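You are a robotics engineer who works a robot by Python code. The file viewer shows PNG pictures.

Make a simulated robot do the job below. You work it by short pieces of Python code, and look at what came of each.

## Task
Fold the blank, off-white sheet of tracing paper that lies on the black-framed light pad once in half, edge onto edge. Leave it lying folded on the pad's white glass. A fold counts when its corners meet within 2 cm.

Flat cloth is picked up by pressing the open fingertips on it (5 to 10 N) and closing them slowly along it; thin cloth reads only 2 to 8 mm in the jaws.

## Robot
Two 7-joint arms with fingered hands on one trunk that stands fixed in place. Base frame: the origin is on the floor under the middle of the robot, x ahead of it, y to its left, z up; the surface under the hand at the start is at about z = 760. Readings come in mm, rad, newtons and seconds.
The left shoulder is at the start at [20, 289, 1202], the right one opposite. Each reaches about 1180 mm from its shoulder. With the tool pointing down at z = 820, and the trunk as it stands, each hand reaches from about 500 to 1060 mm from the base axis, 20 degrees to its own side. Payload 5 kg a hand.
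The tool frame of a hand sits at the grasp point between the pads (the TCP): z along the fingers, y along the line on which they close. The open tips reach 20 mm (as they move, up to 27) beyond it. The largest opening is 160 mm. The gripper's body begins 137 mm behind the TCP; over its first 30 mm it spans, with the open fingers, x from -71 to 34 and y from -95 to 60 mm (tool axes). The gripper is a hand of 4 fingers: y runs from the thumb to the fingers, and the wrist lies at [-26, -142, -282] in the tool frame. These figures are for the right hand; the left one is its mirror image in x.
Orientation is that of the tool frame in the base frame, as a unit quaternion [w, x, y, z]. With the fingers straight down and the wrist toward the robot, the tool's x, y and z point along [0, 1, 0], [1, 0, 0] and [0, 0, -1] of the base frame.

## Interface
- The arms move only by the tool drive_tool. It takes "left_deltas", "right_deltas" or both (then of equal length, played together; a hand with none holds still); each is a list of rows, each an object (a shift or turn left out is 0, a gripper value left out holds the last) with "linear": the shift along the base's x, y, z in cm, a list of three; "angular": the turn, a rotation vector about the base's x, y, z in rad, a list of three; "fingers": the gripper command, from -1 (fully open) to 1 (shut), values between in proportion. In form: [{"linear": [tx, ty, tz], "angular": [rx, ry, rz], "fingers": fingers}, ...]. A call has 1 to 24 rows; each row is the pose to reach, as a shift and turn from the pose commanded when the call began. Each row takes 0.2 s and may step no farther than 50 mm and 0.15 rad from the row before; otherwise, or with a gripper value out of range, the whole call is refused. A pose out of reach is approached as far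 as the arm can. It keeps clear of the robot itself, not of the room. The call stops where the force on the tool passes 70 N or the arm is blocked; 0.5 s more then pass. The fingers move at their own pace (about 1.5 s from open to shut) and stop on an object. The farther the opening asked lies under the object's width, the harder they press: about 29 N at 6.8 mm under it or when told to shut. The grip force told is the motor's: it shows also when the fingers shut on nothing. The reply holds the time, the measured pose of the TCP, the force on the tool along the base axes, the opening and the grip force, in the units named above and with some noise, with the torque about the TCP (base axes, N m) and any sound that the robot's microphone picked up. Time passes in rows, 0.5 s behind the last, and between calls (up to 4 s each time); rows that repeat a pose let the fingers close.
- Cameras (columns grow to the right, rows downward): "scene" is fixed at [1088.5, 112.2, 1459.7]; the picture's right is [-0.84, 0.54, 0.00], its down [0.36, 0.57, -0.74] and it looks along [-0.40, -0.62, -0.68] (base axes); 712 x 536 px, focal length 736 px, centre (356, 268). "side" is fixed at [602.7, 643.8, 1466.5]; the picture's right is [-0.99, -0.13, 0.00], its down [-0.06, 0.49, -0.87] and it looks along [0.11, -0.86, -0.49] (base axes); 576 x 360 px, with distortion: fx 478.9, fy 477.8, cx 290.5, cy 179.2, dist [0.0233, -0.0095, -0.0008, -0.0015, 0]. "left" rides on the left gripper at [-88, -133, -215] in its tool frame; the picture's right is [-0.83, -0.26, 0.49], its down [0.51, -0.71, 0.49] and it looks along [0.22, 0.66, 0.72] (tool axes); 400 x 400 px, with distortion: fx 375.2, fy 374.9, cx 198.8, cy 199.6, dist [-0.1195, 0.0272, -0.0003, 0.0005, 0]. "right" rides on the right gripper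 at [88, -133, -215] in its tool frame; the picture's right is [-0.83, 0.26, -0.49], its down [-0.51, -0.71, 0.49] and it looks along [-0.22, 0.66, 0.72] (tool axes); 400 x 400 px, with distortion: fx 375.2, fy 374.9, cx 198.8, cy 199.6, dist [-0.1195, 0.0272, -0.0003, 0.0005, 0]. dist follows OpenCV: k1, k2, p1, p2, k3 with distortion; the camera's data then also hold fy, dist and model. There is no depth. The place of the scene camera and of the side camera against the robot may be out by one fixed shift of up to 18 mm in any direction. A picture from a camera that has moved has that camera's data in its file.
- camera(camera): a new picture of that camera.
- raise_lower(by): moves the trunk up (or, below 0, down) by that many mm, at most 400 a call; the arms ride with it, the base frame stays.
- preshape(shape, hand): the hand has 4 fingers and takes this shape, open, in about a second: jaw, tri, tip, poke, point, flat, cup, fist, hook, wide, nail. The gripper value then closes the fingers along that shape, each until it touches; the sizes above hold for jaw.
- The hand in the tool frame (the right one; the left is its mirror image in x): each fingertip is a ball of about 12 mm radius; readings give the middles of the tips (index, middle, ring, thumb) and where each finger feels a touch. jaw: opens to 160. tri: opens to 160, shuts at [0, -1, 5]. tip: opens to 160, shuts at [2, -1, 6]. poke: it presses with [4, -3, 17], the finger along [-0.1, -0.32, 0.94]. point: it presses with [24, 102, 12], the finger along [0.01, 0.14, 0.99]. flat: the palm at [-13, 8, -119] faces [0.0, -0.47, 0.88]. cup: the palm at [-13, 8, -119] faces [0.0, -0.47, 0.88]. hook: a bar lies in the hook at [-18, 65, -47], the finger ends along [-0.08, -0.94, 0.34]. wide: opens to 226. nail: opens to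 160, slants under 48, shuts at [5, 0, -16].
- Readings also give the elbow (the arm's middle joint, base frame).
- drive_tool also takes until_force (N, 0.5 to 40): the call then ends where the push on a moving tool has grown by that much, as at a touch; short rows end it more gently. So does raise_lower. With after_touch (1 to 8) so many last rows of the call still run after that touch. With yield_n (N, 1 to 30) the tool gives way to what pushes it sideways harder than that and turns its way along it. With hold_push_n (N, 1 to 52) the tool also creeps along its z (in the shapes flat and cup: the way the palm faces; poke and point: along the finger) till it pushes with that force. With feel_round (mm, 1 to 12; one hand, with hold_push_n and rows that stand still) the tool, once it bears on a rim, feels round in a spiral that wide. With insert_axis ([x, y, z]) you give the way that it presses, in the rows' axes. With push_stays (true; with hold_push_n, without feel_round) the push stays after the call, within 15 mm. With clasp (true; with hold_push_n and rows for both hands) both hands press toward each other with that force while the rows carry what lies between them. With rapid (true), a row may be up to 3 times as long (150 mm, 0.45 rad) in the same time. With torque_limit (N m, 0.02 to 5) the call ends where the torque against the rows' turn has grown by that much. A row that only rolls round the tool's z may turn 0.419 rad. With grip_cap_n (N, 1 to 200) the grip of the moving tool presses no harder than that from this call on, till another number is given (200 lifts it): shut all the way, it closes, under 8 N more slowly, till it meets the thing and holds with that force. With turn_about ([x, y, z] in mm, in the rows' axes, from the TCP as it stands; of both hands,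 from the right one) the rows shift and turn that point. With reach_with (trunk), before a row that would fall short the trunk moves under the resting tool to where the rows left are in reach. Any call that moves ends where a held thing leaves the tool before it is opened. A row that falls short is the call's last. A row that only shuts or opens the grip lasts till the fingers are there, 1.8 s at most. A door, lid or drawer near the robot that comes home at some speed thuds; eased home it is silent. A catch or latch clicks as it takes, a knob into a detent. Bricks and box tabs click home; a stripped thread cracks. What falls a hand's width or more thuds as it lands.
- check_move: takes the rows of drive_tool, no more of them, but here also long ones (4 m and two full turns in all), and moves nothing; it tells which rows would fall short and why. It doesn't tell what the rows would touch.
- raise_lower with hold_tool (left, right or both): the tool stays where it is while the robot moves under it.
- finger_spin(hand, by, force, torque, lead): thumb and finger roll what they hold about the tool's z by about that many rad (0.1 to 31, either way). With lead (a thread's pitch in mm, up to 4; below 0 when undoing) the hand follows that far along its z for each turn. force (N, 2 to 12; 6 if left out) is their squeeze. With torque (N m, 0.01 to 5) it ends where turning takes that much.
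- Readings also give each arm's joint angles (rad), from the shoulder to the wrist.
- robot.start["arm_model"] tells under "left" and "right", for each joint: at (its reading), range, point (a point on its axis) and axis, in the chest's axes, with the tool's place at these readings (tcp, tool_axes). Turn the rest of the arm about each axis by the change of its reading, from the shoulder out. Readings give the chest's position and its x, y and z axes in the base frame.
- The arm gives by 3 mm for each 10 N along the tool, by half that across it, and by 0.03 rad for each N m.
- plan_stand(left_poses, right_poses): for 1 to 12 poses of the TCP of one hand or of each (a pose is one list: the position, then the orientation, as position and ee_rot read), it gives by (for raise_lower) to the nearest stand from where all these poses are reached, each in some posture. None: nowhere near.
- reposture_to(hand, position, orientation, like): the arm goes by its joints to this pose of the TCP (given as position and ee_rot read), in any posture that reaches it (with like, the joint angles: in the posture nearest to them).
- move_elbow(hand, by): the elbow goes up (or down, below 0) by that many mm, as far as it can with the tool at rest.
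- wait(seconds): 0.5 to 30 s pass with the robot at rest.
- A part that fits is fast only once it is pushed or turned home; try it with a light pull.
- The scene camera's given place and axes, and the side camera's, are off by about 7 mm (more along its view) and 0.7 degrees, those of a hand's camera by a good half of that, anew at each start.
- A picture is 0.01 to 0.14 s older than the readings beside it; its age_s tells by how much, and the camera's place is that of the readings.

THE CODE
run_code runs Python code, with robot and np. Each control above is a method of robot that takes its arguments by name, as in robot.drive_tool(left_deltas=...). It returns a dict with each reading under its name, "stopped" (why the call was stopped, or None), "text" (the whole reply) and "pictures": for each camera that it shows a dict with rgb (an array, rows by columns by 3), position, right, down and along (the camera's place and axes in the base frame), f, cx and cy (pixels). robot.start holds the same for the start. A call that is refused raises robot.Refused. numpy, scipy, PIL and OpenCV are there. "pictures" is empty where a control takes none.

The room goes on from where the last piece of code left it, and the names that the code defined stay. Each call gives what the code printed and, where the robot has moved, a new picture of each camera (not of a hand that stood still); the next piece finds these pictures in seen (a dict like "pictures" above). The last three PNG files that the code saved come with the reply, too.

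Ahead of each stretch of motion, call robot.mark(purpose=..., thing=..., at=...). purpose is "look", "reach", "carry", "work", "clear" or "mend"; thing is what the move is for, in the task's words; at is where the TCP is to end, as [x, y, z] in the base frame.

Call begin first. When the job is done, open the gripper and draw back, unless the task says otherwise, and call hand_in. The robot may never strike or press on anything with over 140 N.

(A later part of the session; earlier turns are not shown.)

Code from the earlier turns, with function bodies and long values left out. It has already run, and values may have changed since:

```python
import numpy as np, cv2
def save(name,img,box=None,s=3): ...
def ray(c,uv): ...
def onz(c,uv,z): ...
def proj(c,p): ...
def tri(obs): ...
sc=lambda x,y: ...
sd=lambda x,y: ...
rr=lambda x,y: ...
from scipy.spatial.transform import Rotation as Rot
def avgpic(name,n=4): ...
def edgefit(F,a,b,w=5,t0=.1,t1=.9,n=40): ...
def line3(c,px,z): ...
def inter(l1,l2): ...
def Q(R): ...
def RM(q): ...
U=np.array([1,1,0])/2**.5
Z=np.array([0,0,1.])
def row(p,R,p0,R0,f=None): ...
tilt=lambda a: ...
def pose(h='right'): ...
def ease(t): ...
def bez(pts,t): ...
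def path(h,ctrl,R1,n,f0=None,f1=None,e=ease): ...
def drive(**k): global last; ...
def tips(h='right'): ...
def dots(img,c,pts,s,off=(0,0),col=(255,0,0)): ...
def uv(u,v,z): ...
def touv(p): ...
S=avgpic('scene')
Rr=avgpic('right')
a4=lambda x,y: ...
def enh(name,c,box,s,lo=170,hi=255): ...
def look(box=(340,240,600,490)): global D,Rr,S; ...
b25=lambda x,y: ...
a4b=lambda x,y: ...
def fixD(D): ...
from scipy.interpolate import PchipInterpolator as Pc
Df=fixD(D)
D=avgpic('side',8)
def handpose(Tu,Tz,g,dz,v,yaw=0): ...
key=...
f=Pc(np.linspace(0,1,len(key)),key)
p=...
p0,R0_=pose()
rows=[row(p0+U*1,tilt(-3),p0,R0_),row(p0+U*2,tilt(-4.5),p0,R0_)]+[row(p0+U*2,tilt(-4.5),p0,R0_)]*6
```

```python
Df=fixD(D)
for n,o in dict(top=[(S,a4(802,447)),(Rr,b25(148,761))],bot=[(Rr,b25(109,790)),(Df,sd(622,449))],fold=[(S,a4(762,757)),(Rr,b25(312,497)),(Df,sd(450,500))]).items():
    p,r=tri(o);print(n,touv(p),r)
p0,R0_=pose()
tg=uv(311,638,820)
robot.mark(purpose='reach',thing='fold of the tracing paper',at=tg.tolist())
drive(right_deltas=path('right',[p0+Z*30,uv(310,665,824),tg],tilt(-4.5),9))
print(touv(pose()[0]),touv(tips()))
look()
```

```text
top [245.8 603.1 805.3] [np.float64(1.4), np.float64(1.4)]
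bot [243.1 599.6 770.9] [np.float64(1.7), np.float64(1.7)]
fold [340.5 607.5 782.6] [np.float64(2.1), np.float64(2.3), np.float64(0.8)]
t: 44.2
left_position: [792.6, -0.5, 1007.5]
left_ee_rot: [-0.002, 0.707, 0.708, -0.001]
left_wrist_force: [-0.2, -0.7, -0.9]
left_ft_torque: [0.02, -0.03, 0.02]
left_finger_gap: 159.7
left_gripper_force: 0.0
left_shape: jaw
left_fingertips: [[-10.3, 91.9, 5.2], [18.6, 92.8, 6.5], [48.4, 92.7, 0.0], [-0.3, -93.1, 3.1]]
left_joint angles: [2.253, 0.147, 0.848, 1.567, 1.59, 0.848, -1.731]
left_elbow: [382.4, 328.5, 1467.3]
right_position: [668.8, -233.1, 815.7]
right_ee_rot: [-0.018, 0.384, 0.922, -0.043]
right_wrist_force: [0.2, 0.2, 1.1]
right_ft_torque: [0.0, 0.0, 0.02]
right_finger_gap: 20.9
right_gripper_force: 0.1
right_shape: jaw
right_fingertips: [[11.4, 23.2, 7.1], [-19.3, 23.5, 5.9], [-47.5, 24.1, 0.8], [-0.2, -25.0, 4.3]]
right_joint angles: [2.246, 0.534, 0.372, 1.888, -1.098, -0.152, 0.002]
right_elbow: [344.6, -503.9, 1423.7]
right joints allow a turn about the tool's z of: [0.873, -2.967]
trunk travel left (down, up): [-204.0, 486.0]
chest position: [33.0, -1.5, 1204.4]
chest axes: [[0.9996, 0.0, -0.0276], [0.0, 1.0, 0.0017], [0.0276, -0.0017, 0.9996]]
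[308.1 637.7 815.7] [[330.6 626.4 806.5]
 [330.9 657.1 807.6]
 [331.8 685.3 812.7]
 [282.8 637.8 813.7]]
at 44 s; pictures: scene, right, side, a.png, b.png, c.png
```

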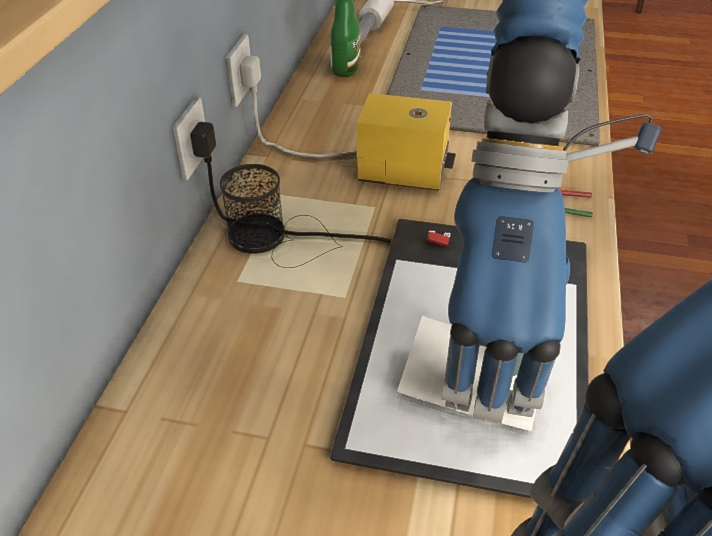

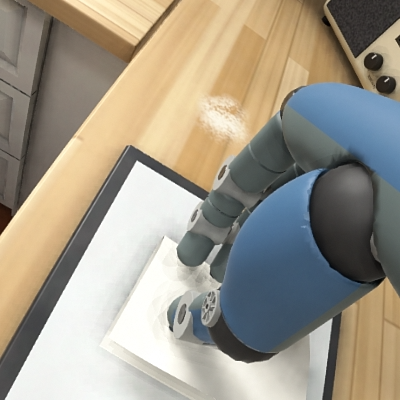

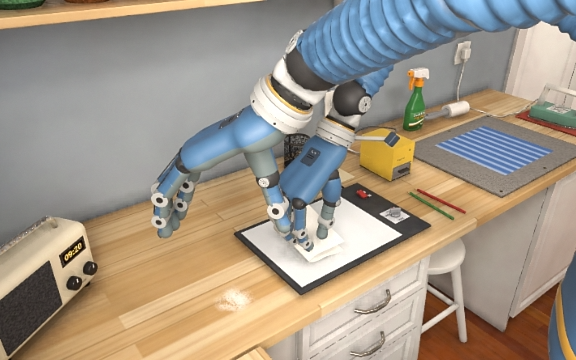

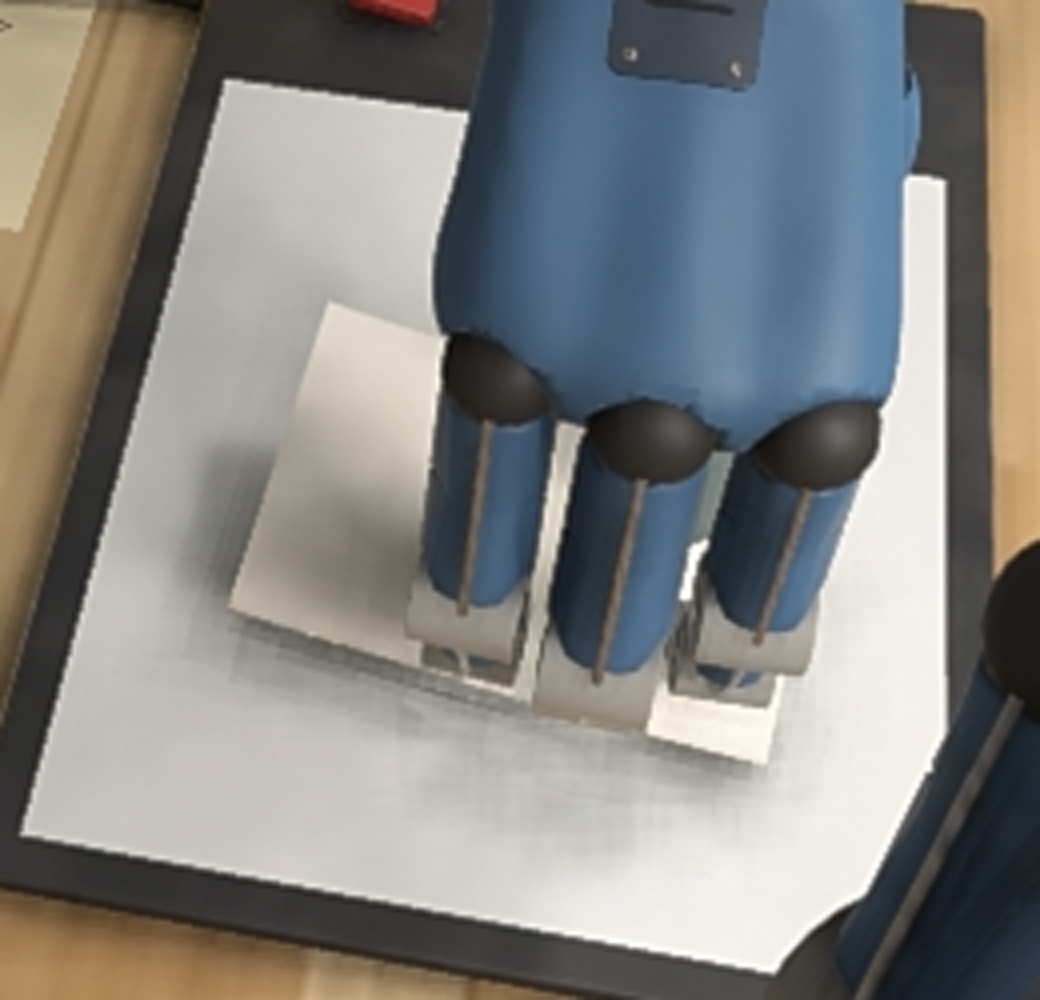

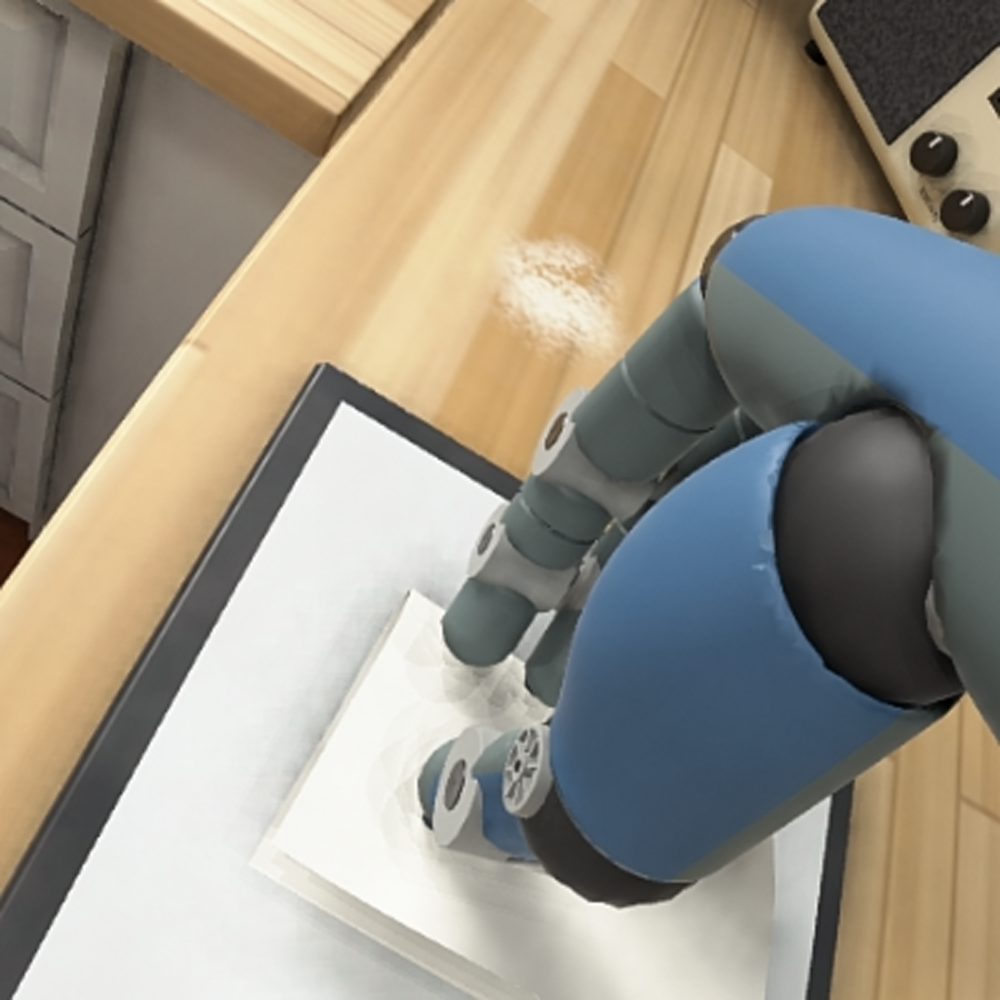

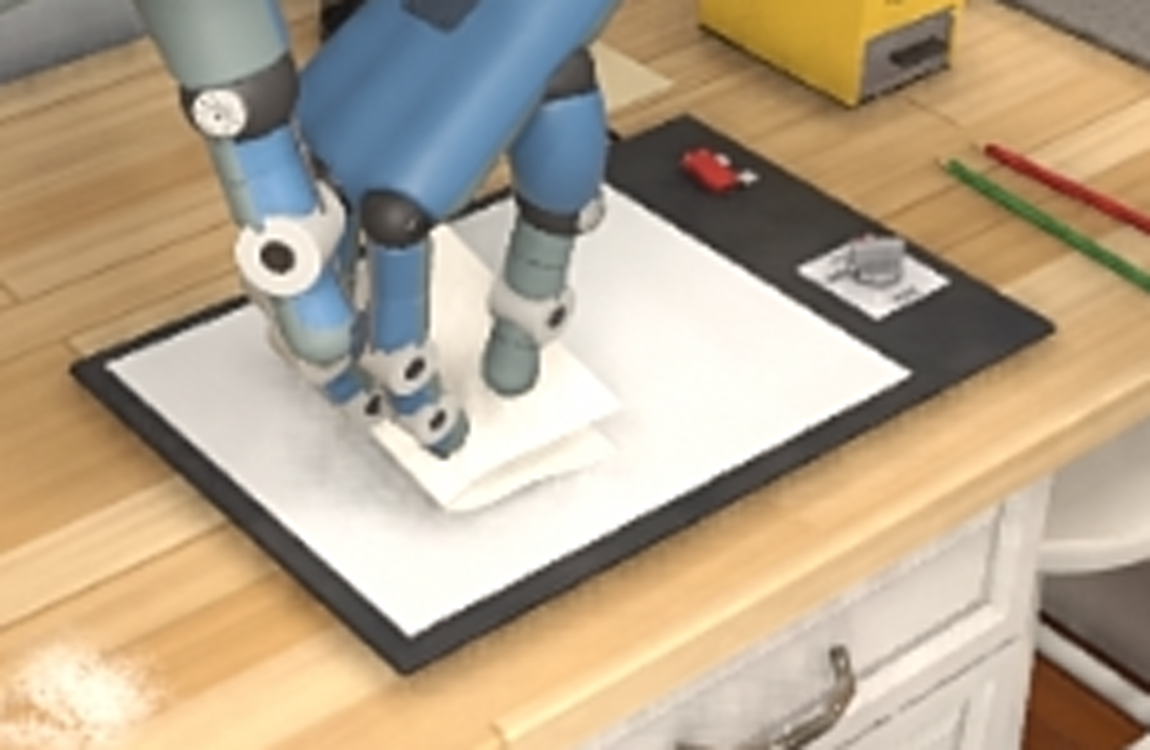

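```python
Df=fixD(D)
for n,o in dict(topN=[(Df,sd(622,402)),(Rr,b25(270,845))],topF=[(Df,sd(440,226)),(S,a4(329,301))],bot=[(Rr,b25(249,864)),(Df,sd(618,452))],fold=[(S,a4(766,765)),(Rr,b25(411,590)),(Df,sd(447,510))]).items():
    p,r=tri(o);print(n,touv(p),r)
for z in (772,780,790):print(z,touv(onz(S,a4(230,606),z)),touv(onz(S,a4(520,700),z)),touv(onz(S,a4(766,765),z)))
D=avgpic('side',8)
enh('a.png',D,(270,195,360,275),12,170,255);enh('b.png',Rr,(60,200,340,400),4,150,250);enh('c.png',S,(380,300,560,450),6,130,255)
```

```text
topN [247.  595.2 801.9] [np.float64(0.2), np.float64(0.2)]
topF [232.  744.7 818.6] [np.float64(1.6), np.float64(1.6)]
bot [246.2 597.3 771.6] [np.float64(0.4), np.float64(0.4)]
fold [342.5 605.5 780.2] [np.float64(1.4), np.float64(1.6), np.float64(0.6)]
772 [313.3 758.5 772. ] [328.6 672.2 772. ] [336.  603.1 772. ]
780 [319.5 757.7 780. ] [334.7 672.5 780. ] [342.  604.1 780. ]
790 [327.3 756.7 790. ] [342.3 672.7 790. ] [349.4 605.3 790. ]
at 44 s; pictures: a.png, b.png, c.png
```

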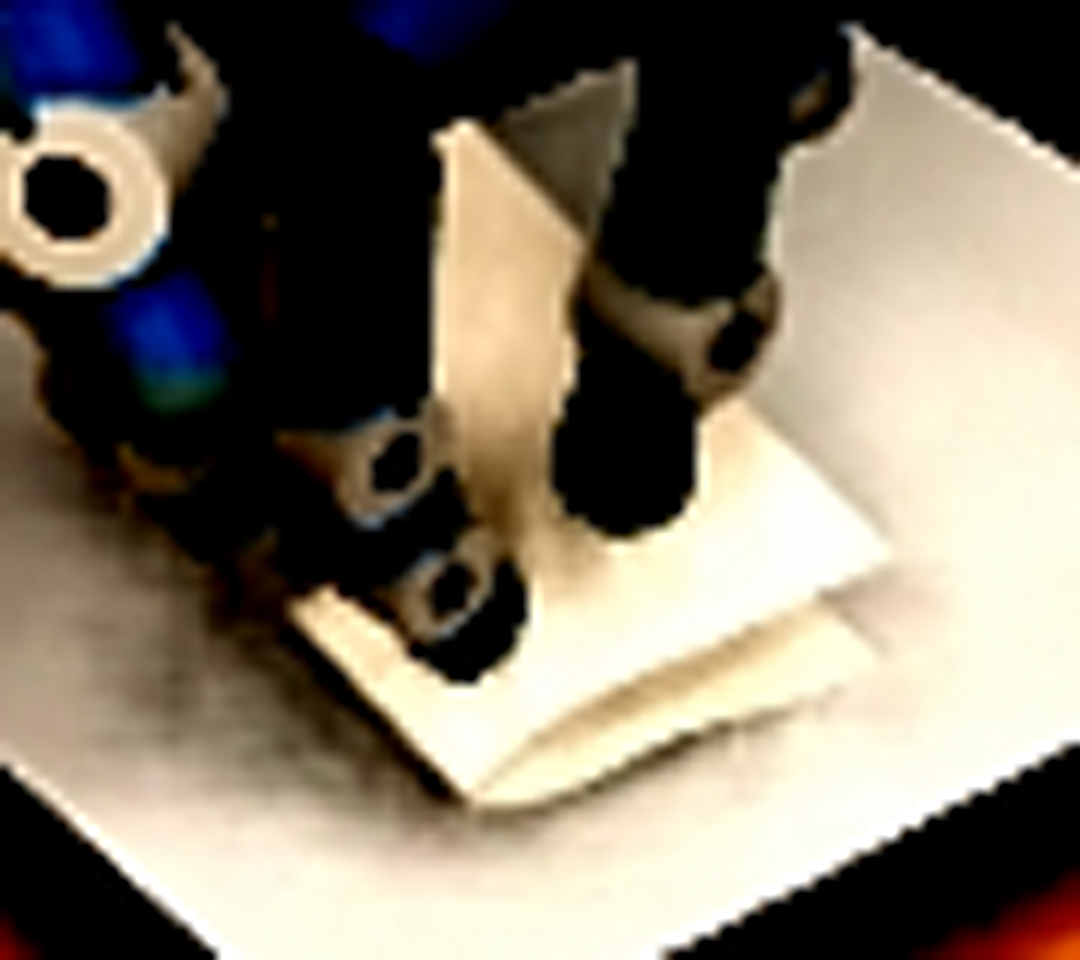

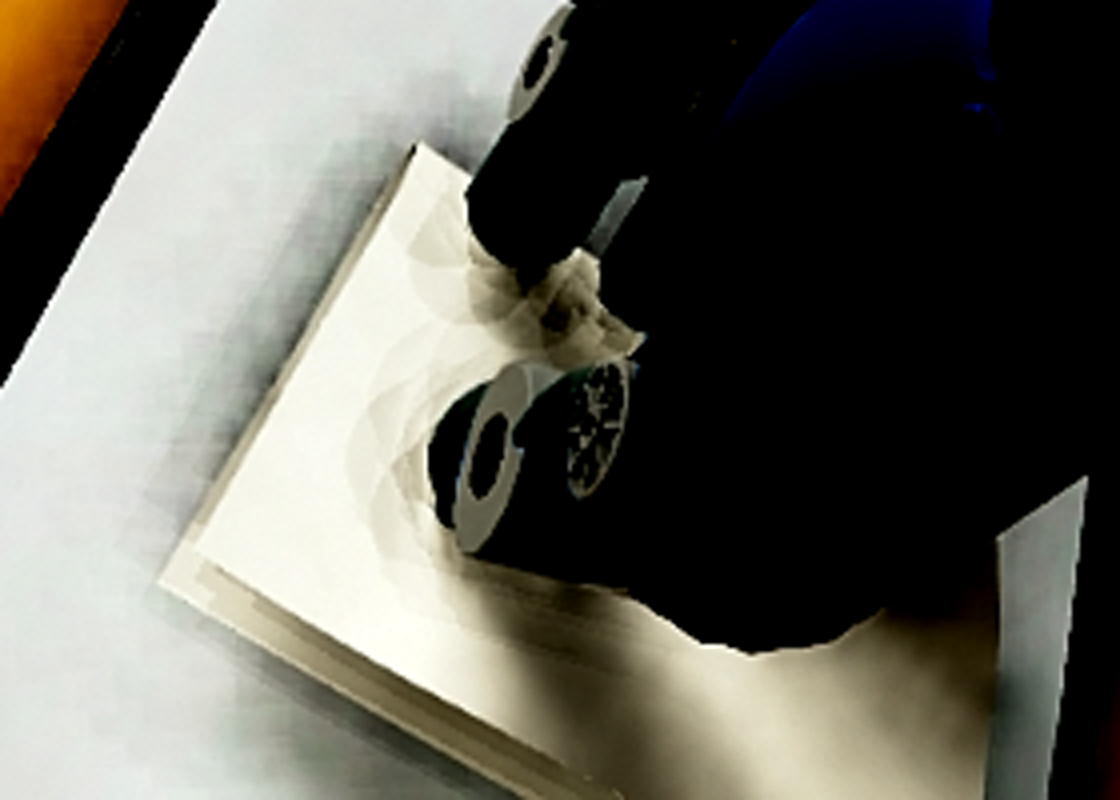

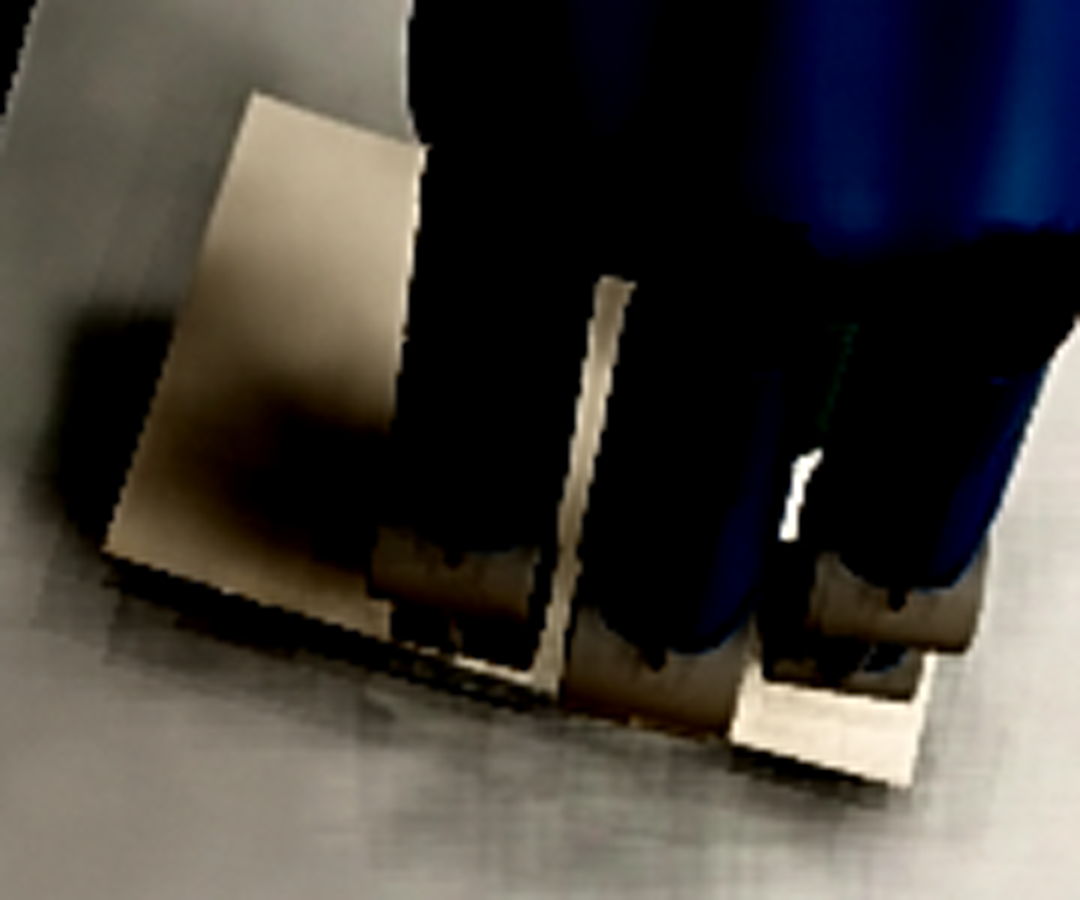

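```python
Rp=Rot.from_rotvec(Z*np.radians(-6.5)).as_matrix()@Rot.from_rotvec(U*np.radians(2.5)).as_matrix()@tilt(-5)
IDX=np.array([11.2,23.2,6.5])
def tcp_for(u,v,z,R=None): 
    R=Rp if R is None else R
    return uv(u,v,z)-R@IDX
tg=tcp_for(340,620,790)
robot.mark(purpose='work',thing='fold of the tracing paper',at=(tg-4*Z).tolist())
drive(right_deltas=path('right',[tg+Z*16,tg],Rp,6))
print(touv(tips()))
drive(right_deltas=[{'linear':[0,0,0]}]*8,hold_push_n=15)
print(touv(pose()[0]),touv(tips()))
look()
```

```text
t: 46.0
left_position: [792.4, -0.5, 1007.5]
left_ee_rot: [-0.002, 0.707, 0.707, -0.001]
left_wrist_force: [0.4, -0.1, 1.5]
left_ft_torque: [-0.03, -0.01, 0.01]
left_finger_gap: 159.7
left_gripper_force: 0.0
left_shape: jaw
left_fingertips: [[-10.3, 91.9, 5.2], [18.6, 92.8, 6.5], [48.4, 92.7, 0.0], [-0.3, -93.1, 3.1]]
left_joint angles: [2.253, 0.147, 0.848, 1.567, 1.59, 0.848, -1.731]
left_elbow: [378.2, 327.8, 1466.1]
right_position: [667.9, -220.1, 798.3]
right_ee_rot: [-0.039, 0.433, 0.9, -0.031]
right_wrist_force: [-0.5, -0.1, 0.3]
right_ft_torque: [0.0, 0.0, 0.0]
right_finger_gap: 20.8
right_gripper_force: 0.0
right_shape: jaw
right_fingertips: [[11.4, 23.2, 7.1], [-19.3, 23.5, 5.9], [-47.5, 24.1, 0.8], [-0.2, -25.0, 4.3]]
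right_joint angles: [2.244, 0.426, 0.284, 1.89, -1.031, -0.03, 0.119]
right_elbow: [361.8, -465.0, 1432.2]
right joints allow a turn about the tool's z of: [0.873, -2.967]
trunk travel left (down, up): [-204.0, 486.0]
chest position: [33.0, -1.3, 1204.4]
chest axes: [[0.9996, 0.0, -0.0276], [0.0, 1.0, 0.0015], [0.0276, -0.0015, 0.9996]]
[[340.3 618.7 789.7]
 [337.2 649.3 789.5]
 [335.1 677.6 793.3]
 [291.5 625.2 796.3]]
t: 48.3
left_position: [792.2, -0.4, 1007.7]
left_ee_rot: [-0.002, 0.707, 0.708, -0.001]
left_wrist_force: [0.2, -0.7, -0.6]
left_mean force: [-0.27, 0.06, -0.35]
left_ft_torque: [-0.01, -0.02, -0.02]
left_finger_gap: 159.7
left_gripper_force: 0.1
left_shape: jaw
left_fingertips: [[-10.3, 91.9, 5.2], [18.6, 92.8, 6.5], [48.4, 92.7, 0.0], [-0.3, -93.1, 3.1]]
left_joint angles: [2.25, 0.145, 0.848, 1.562, 1.59, 0.848, -1.735]
left_elbow: [383.4, 327.2, 1462.8]
right_position: [669.3, -219.6, 794.4]
right_ee_rot: [-0.034, 0.432, 0.901, -0.027]
right_wrist_force: [-4.0, 0.3, 17.3]
right_mean force: [-0.43, -0.31, 13.69]
right_ft_torque: [0.06, -0.33, 0.06]
right_finger_gap: 19.9
right_gripper_force: 0.1
right_shape: jaw
right_fingertips: [[10.5, 22.2, 7.1], [-19.2, 23.0, 5.9], [-47.5, 24.1, 0.8], [-0.2, -25.0, 4.3]]
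right_joint angles: [2.238, 0.412, 0.269, 1.89, -1.026, 0.005, 0.115]
right_elbow: [363.6, -458.5, 1432.5]
right joints allow a turn about the tool's z of: [0.873, -2.967]
trunk travel left (down, up): [-204.0, 486.0]
chest position: [31.2, -2.0, 1202.9]
chest axes: [[0.9997, 0.0, -0.0262], [0.0, 1.0, 0.0012], [0.0262, -0.0012, 0.9997]]
[318.  628.5 794.4] [[340.6 620.2 786. ]
 [338.2 649.8 786. ]
 [336.6 678.3 789.9]
 [292.9 625.9 792.1]]
at 48 s; pictures: scene, right, side, a.png, b.png, c.png
```

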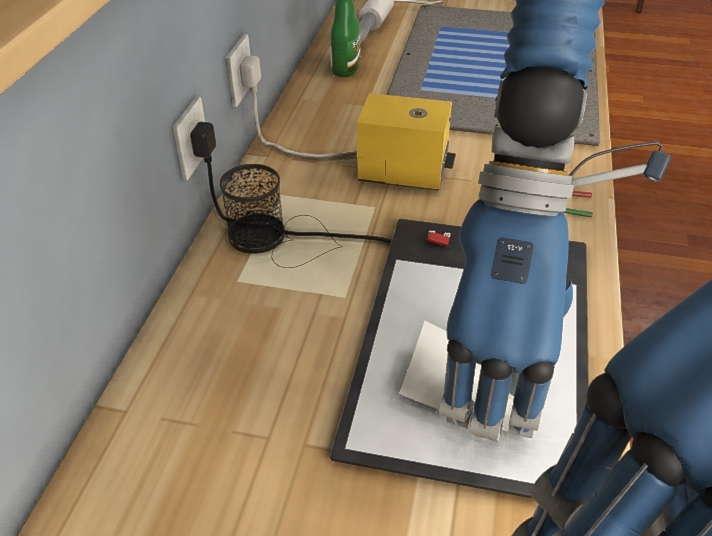

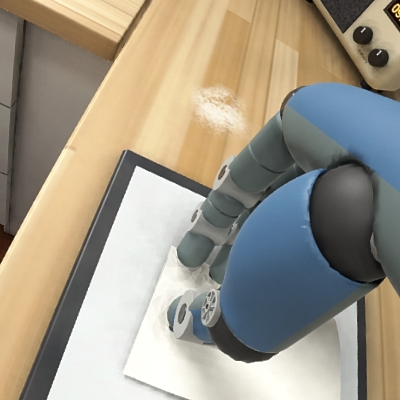

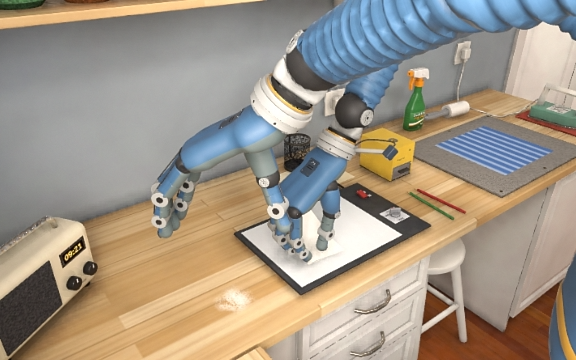

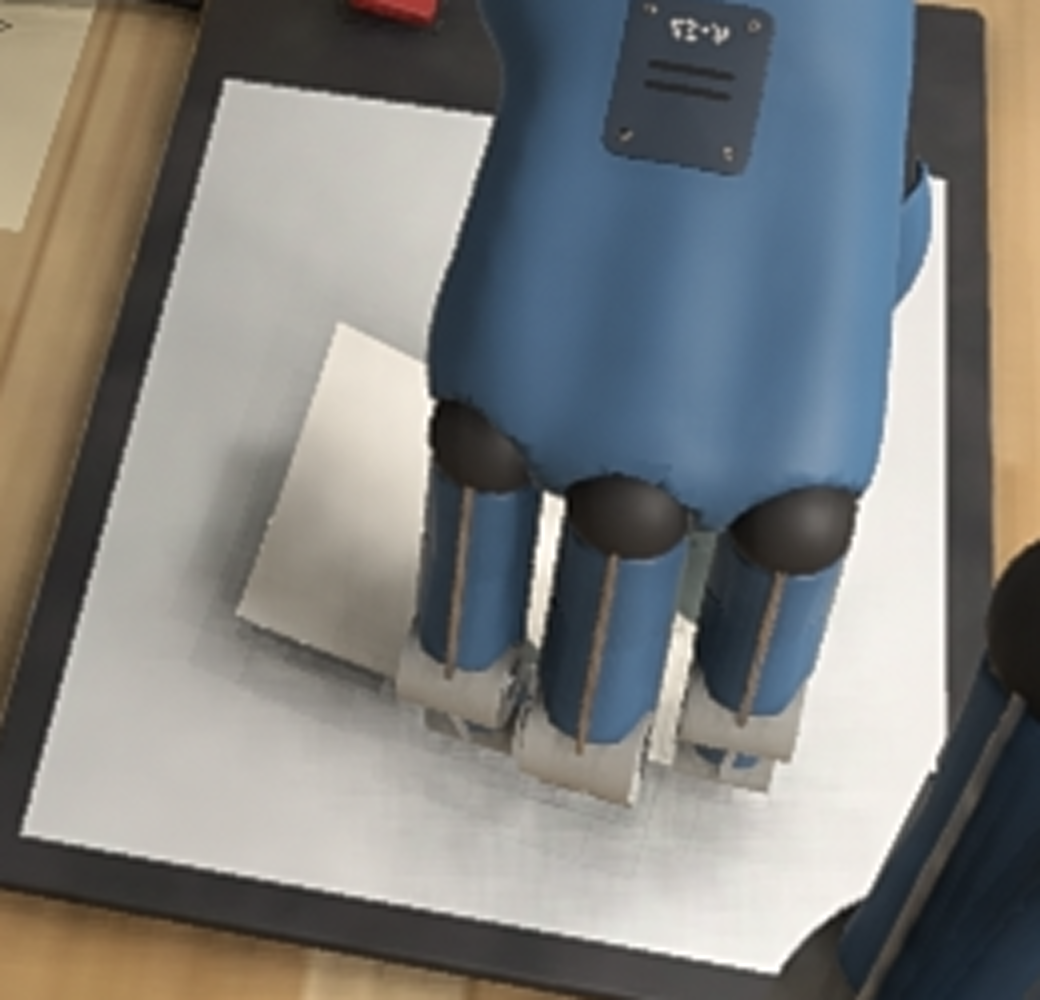

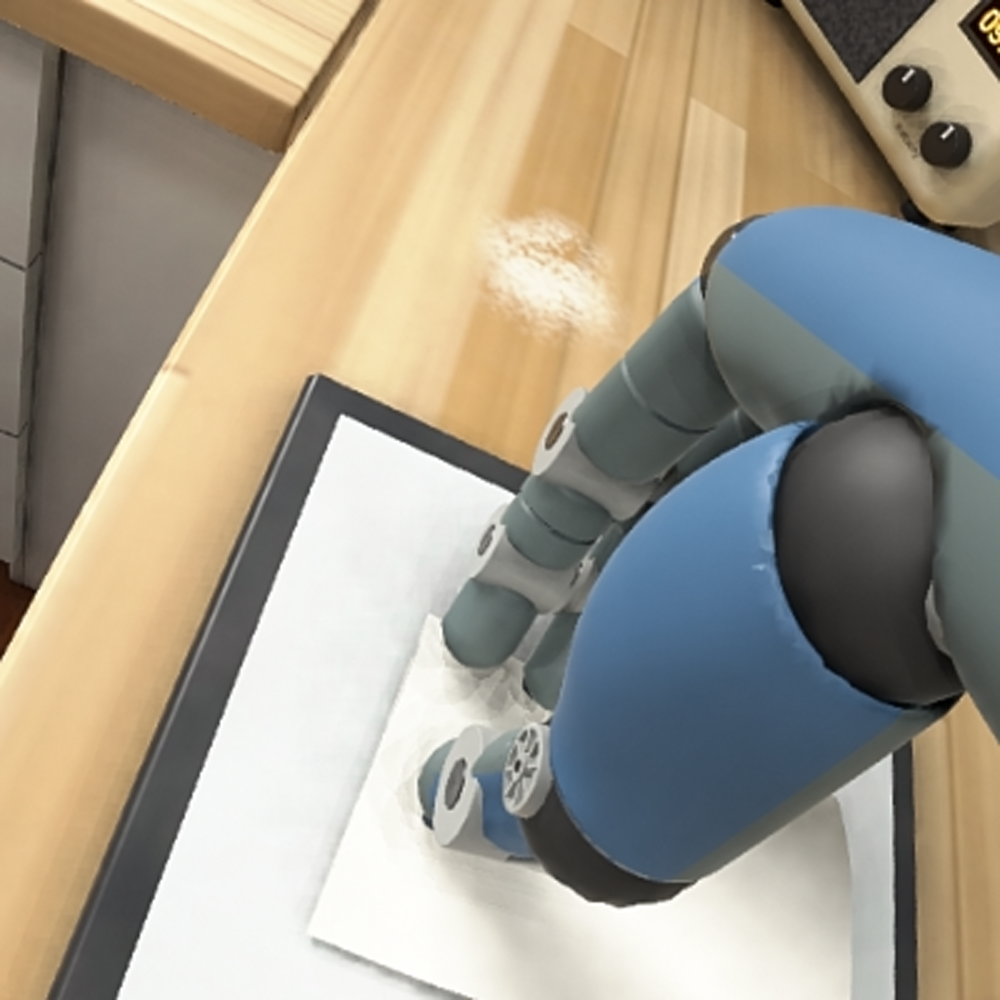

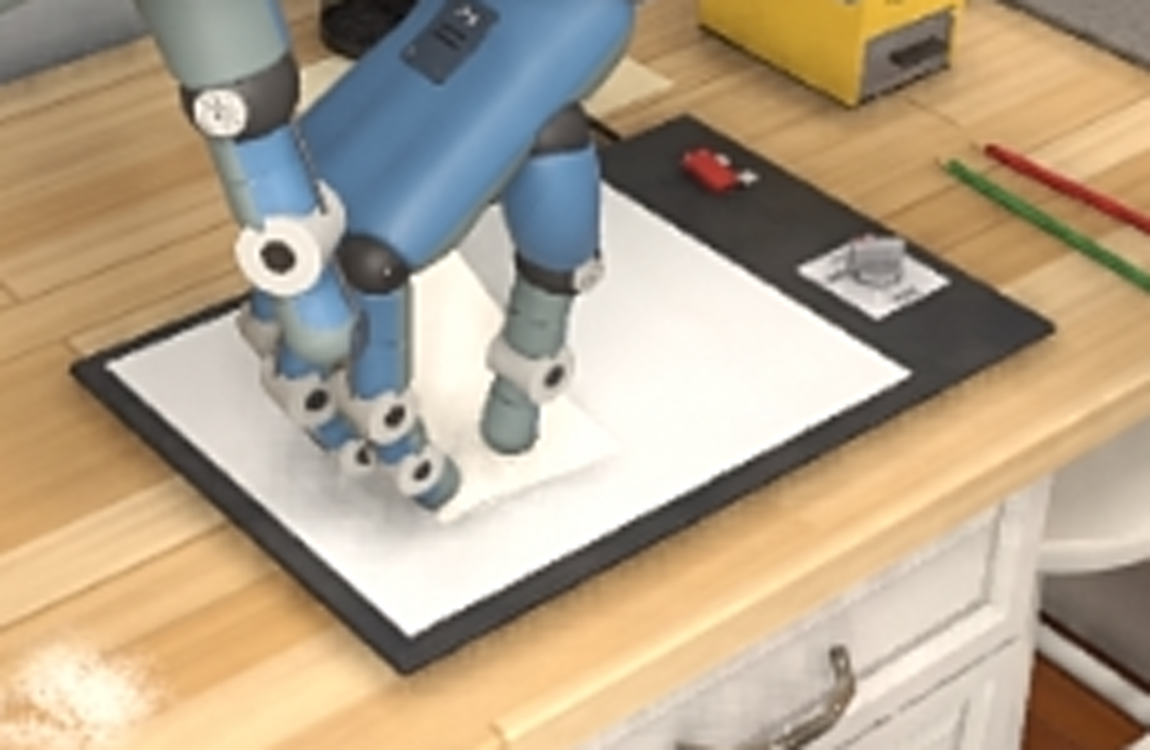

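```python
print(touv(onz(Rr,b25(430,614),773)),touv(onz(Rr,b25(308,935),774)),[touv(onz(S,a4(237,613),z)) for z in (775,780,787)],touv(onz(S,a4(395,678),777)),touv(onz(S,a4(660,765),773)))
p0,R0_=pose()
tg=tcp_for(326,714,790)
robot.mark(purpose='work',thing='fold of the tracing paper',at=(tg-4*Z).tolist())
drive(right_deltas=path('right',[p0+Z*42,tg+Z*48,tg+Z*14],Rp,12))
print(touv(tips()))
look()
```

```text
[343.3 606.5 773. ] [245.6 597.9 774. ] [array([317.7, 755.8, 775. ]), array([321.6, 755.3, 780. ]), array([327. , 754.6, 787. ])] [332.4 707.8 777. ] [343.1 632.  773. ]
t: 51.3
left_position: [792.5, -0.4, 1007.5]
left_ee_rot: [-0.002, 0.707, 0.707, -0.001]
left_wrist_force: [0.4, 0.1, 0.9]
left_ft_torque: [-0.01, 0.03, 0.01]
left_finger_gap: 159.7
left_gripper_force: 0.0
left_shape: jaw
left_fingertips: [[-10.3, 91.9, 5.2], [18.6, 92.8, 6.5], [48.4, 92.7, 0.0], [-0.3, -93.1, 3.1]]
left_joint angles: [2.253, 0.148, 0.846, 1.569, 1.588, 0.846, -1.731]
left_elbow: [380.7, 328.5, 1468.1]
right_position: [723.5, -298.6, 803.1]
right_ee_rot: [-0.041, 0.436, 0.899, -0.031]
right_wrist_force: [-0.1, 1.0, -0.3]
right_ft_torque: [-0.02, -0.03, -0.02]
right_finger_gap: 20.3
right_gripper_force: 0.1
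right_shape: jaw
right_fingertips: [[11.0, 22.8, 5.9], [-19.2, 23.0, 5.9], [-47.5, 24.1, 0.8], [-0.2, -25.0, 4.3]]
right_joint angles: [2.108, 0.71, 0.527, 1.691, -1.009, -0.335, -0.164]
right_elbow: [336.5, -568.9, 1358.8]
right joints allow a turn about the tool's z of: [1.222, -1.571]
trunk travel left (down, up): [-204.0, 486.0]
chest position: [33.9, -2.6, 1204.8]
chest axes: [[0.9996, 0.0, -0.0277], [0.0, 1.0, 0.0022], [0.0277, -0.0022, 0.9996]]
[[323.8 714.1 795.7]
 [320.4 744.1 794.2]
 [318.5 772.6 797.9]
 [275.3 719.8 801.1]]
at 51 s; pictures: scene, right, side, a.png, b.png, c.png
```

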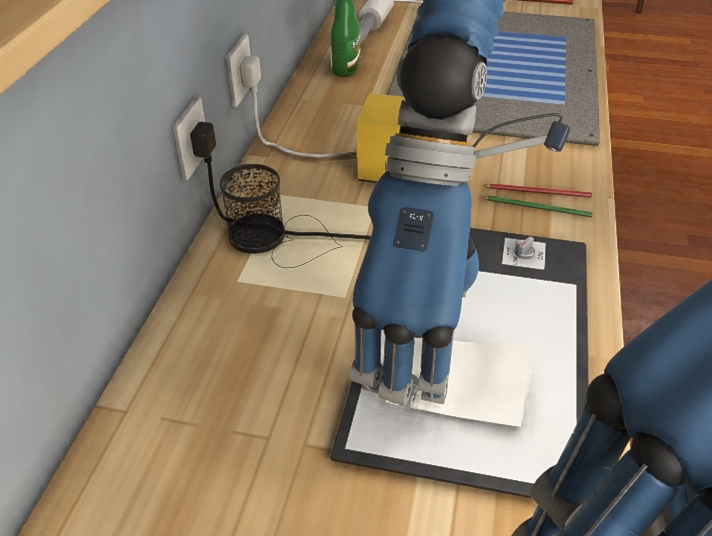

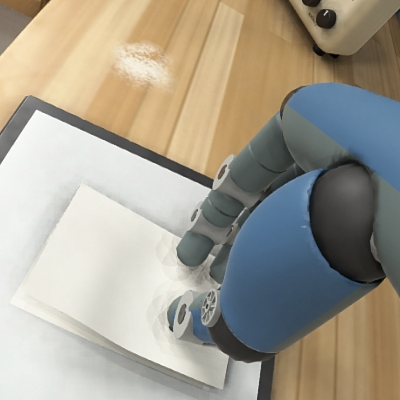

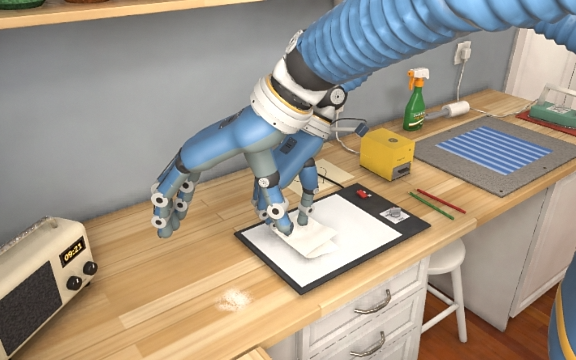

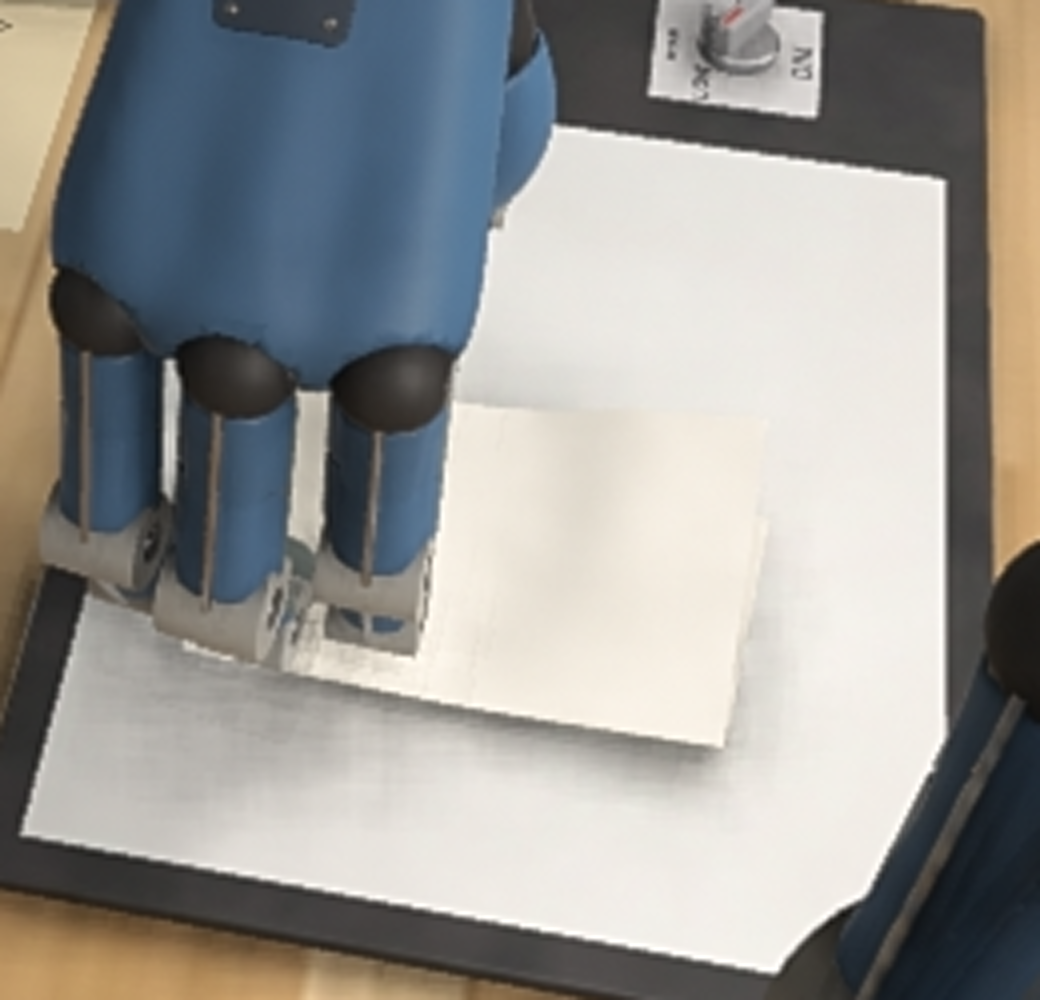

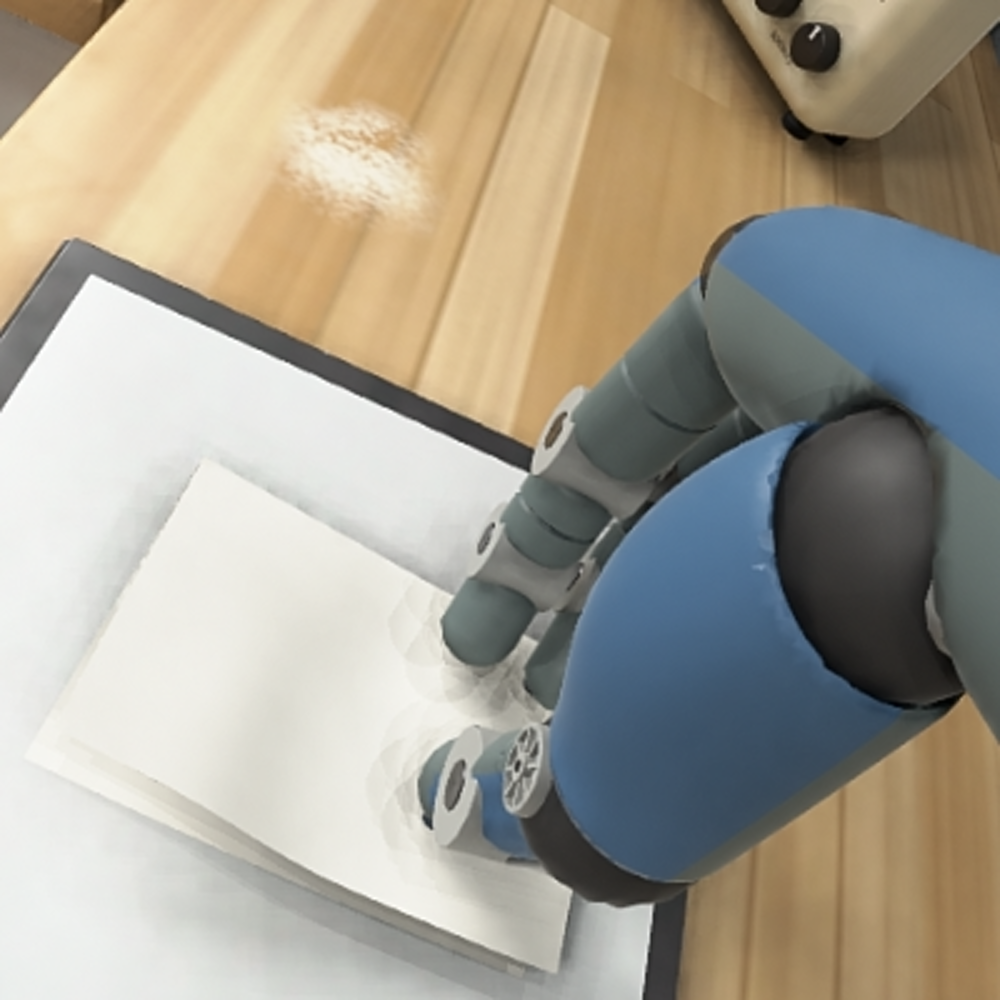

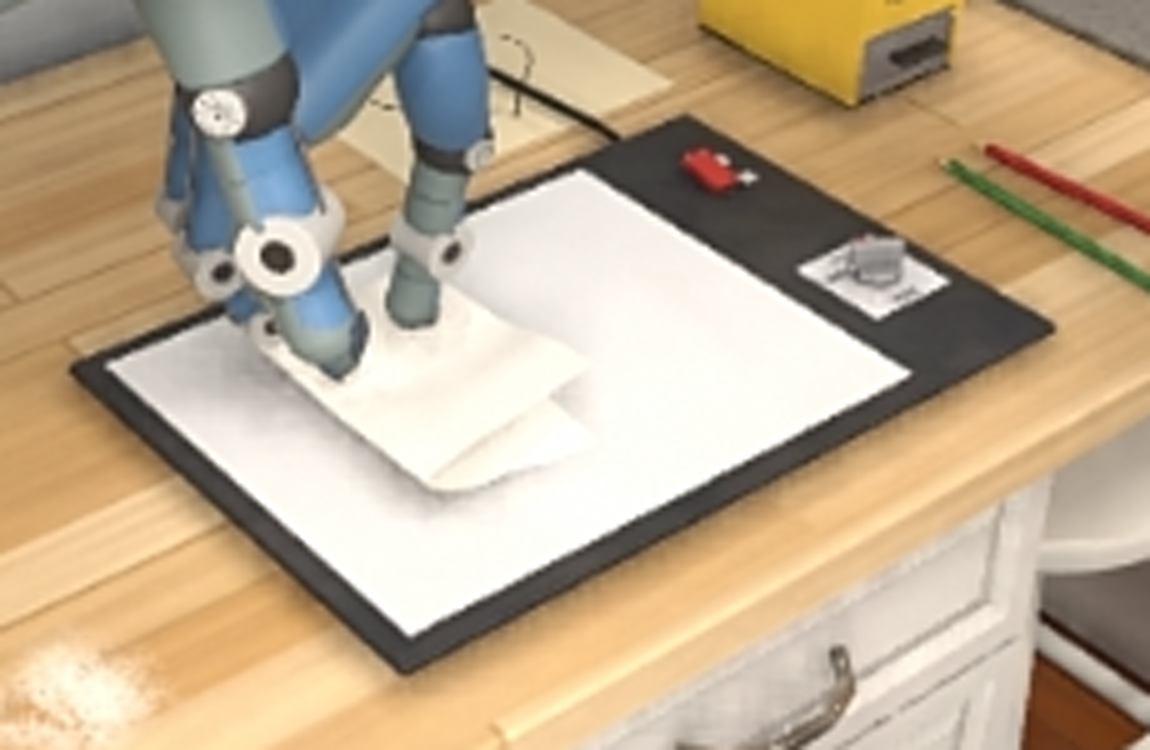

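```python
Df=fixD(D)
for n,o in dict(topN=[(Df,sd(590,362)),(S,a4(767,419))],bot=[(Rr,b25(24,757)),(Df,sd(597,439))],fold=[(S,a4(723,747)),(Rr,b25(206,457)),(Df,sd(430,484))]).items():
    p,r=tri(o);print(n,touv(p),r)
for z in (772,778,784):print(z,touv(onz(S,a4(182,647),z)),touv(onz(S,a4(400,695),z)),touv(onz(Rr,b25(450,592),z)),touv(onz(Rr,b25(557,972),z+8)))
D=avgpic('side',8)
enh('a.png',D,(265,200,355,275),12,170,255);enh('b.png',Rr,(0,160,280,400),4,170,250)
```

```text
topN [250.  613.8 816.9] [np.float64(1.5), np.float64(1.5)]
bot [248.7 609.4 773. ] [np.float64(0.6), np.float64(0.6)]
fold [343.4 618.4 786.9] [np.float64(1.7), np.float64(2.4), np.float64(0.9)]
772 [330.9 769.5 772. ] [334.2 705.8 772. ] [341.5 708.1 772. ] [236.9 764.  780. ]
778 [335.4 768.8 778. ] [338.7 705.6 778. ] [338.2 706.4 778. ] [236.  760.9 786. ]
784 [339.9 768.1 784. ] [343.2 705.5 784. ] [334.9 704.6 784. ] [235.  757.8 792. ]
at 51 s; pictures: a.png, b.png
```

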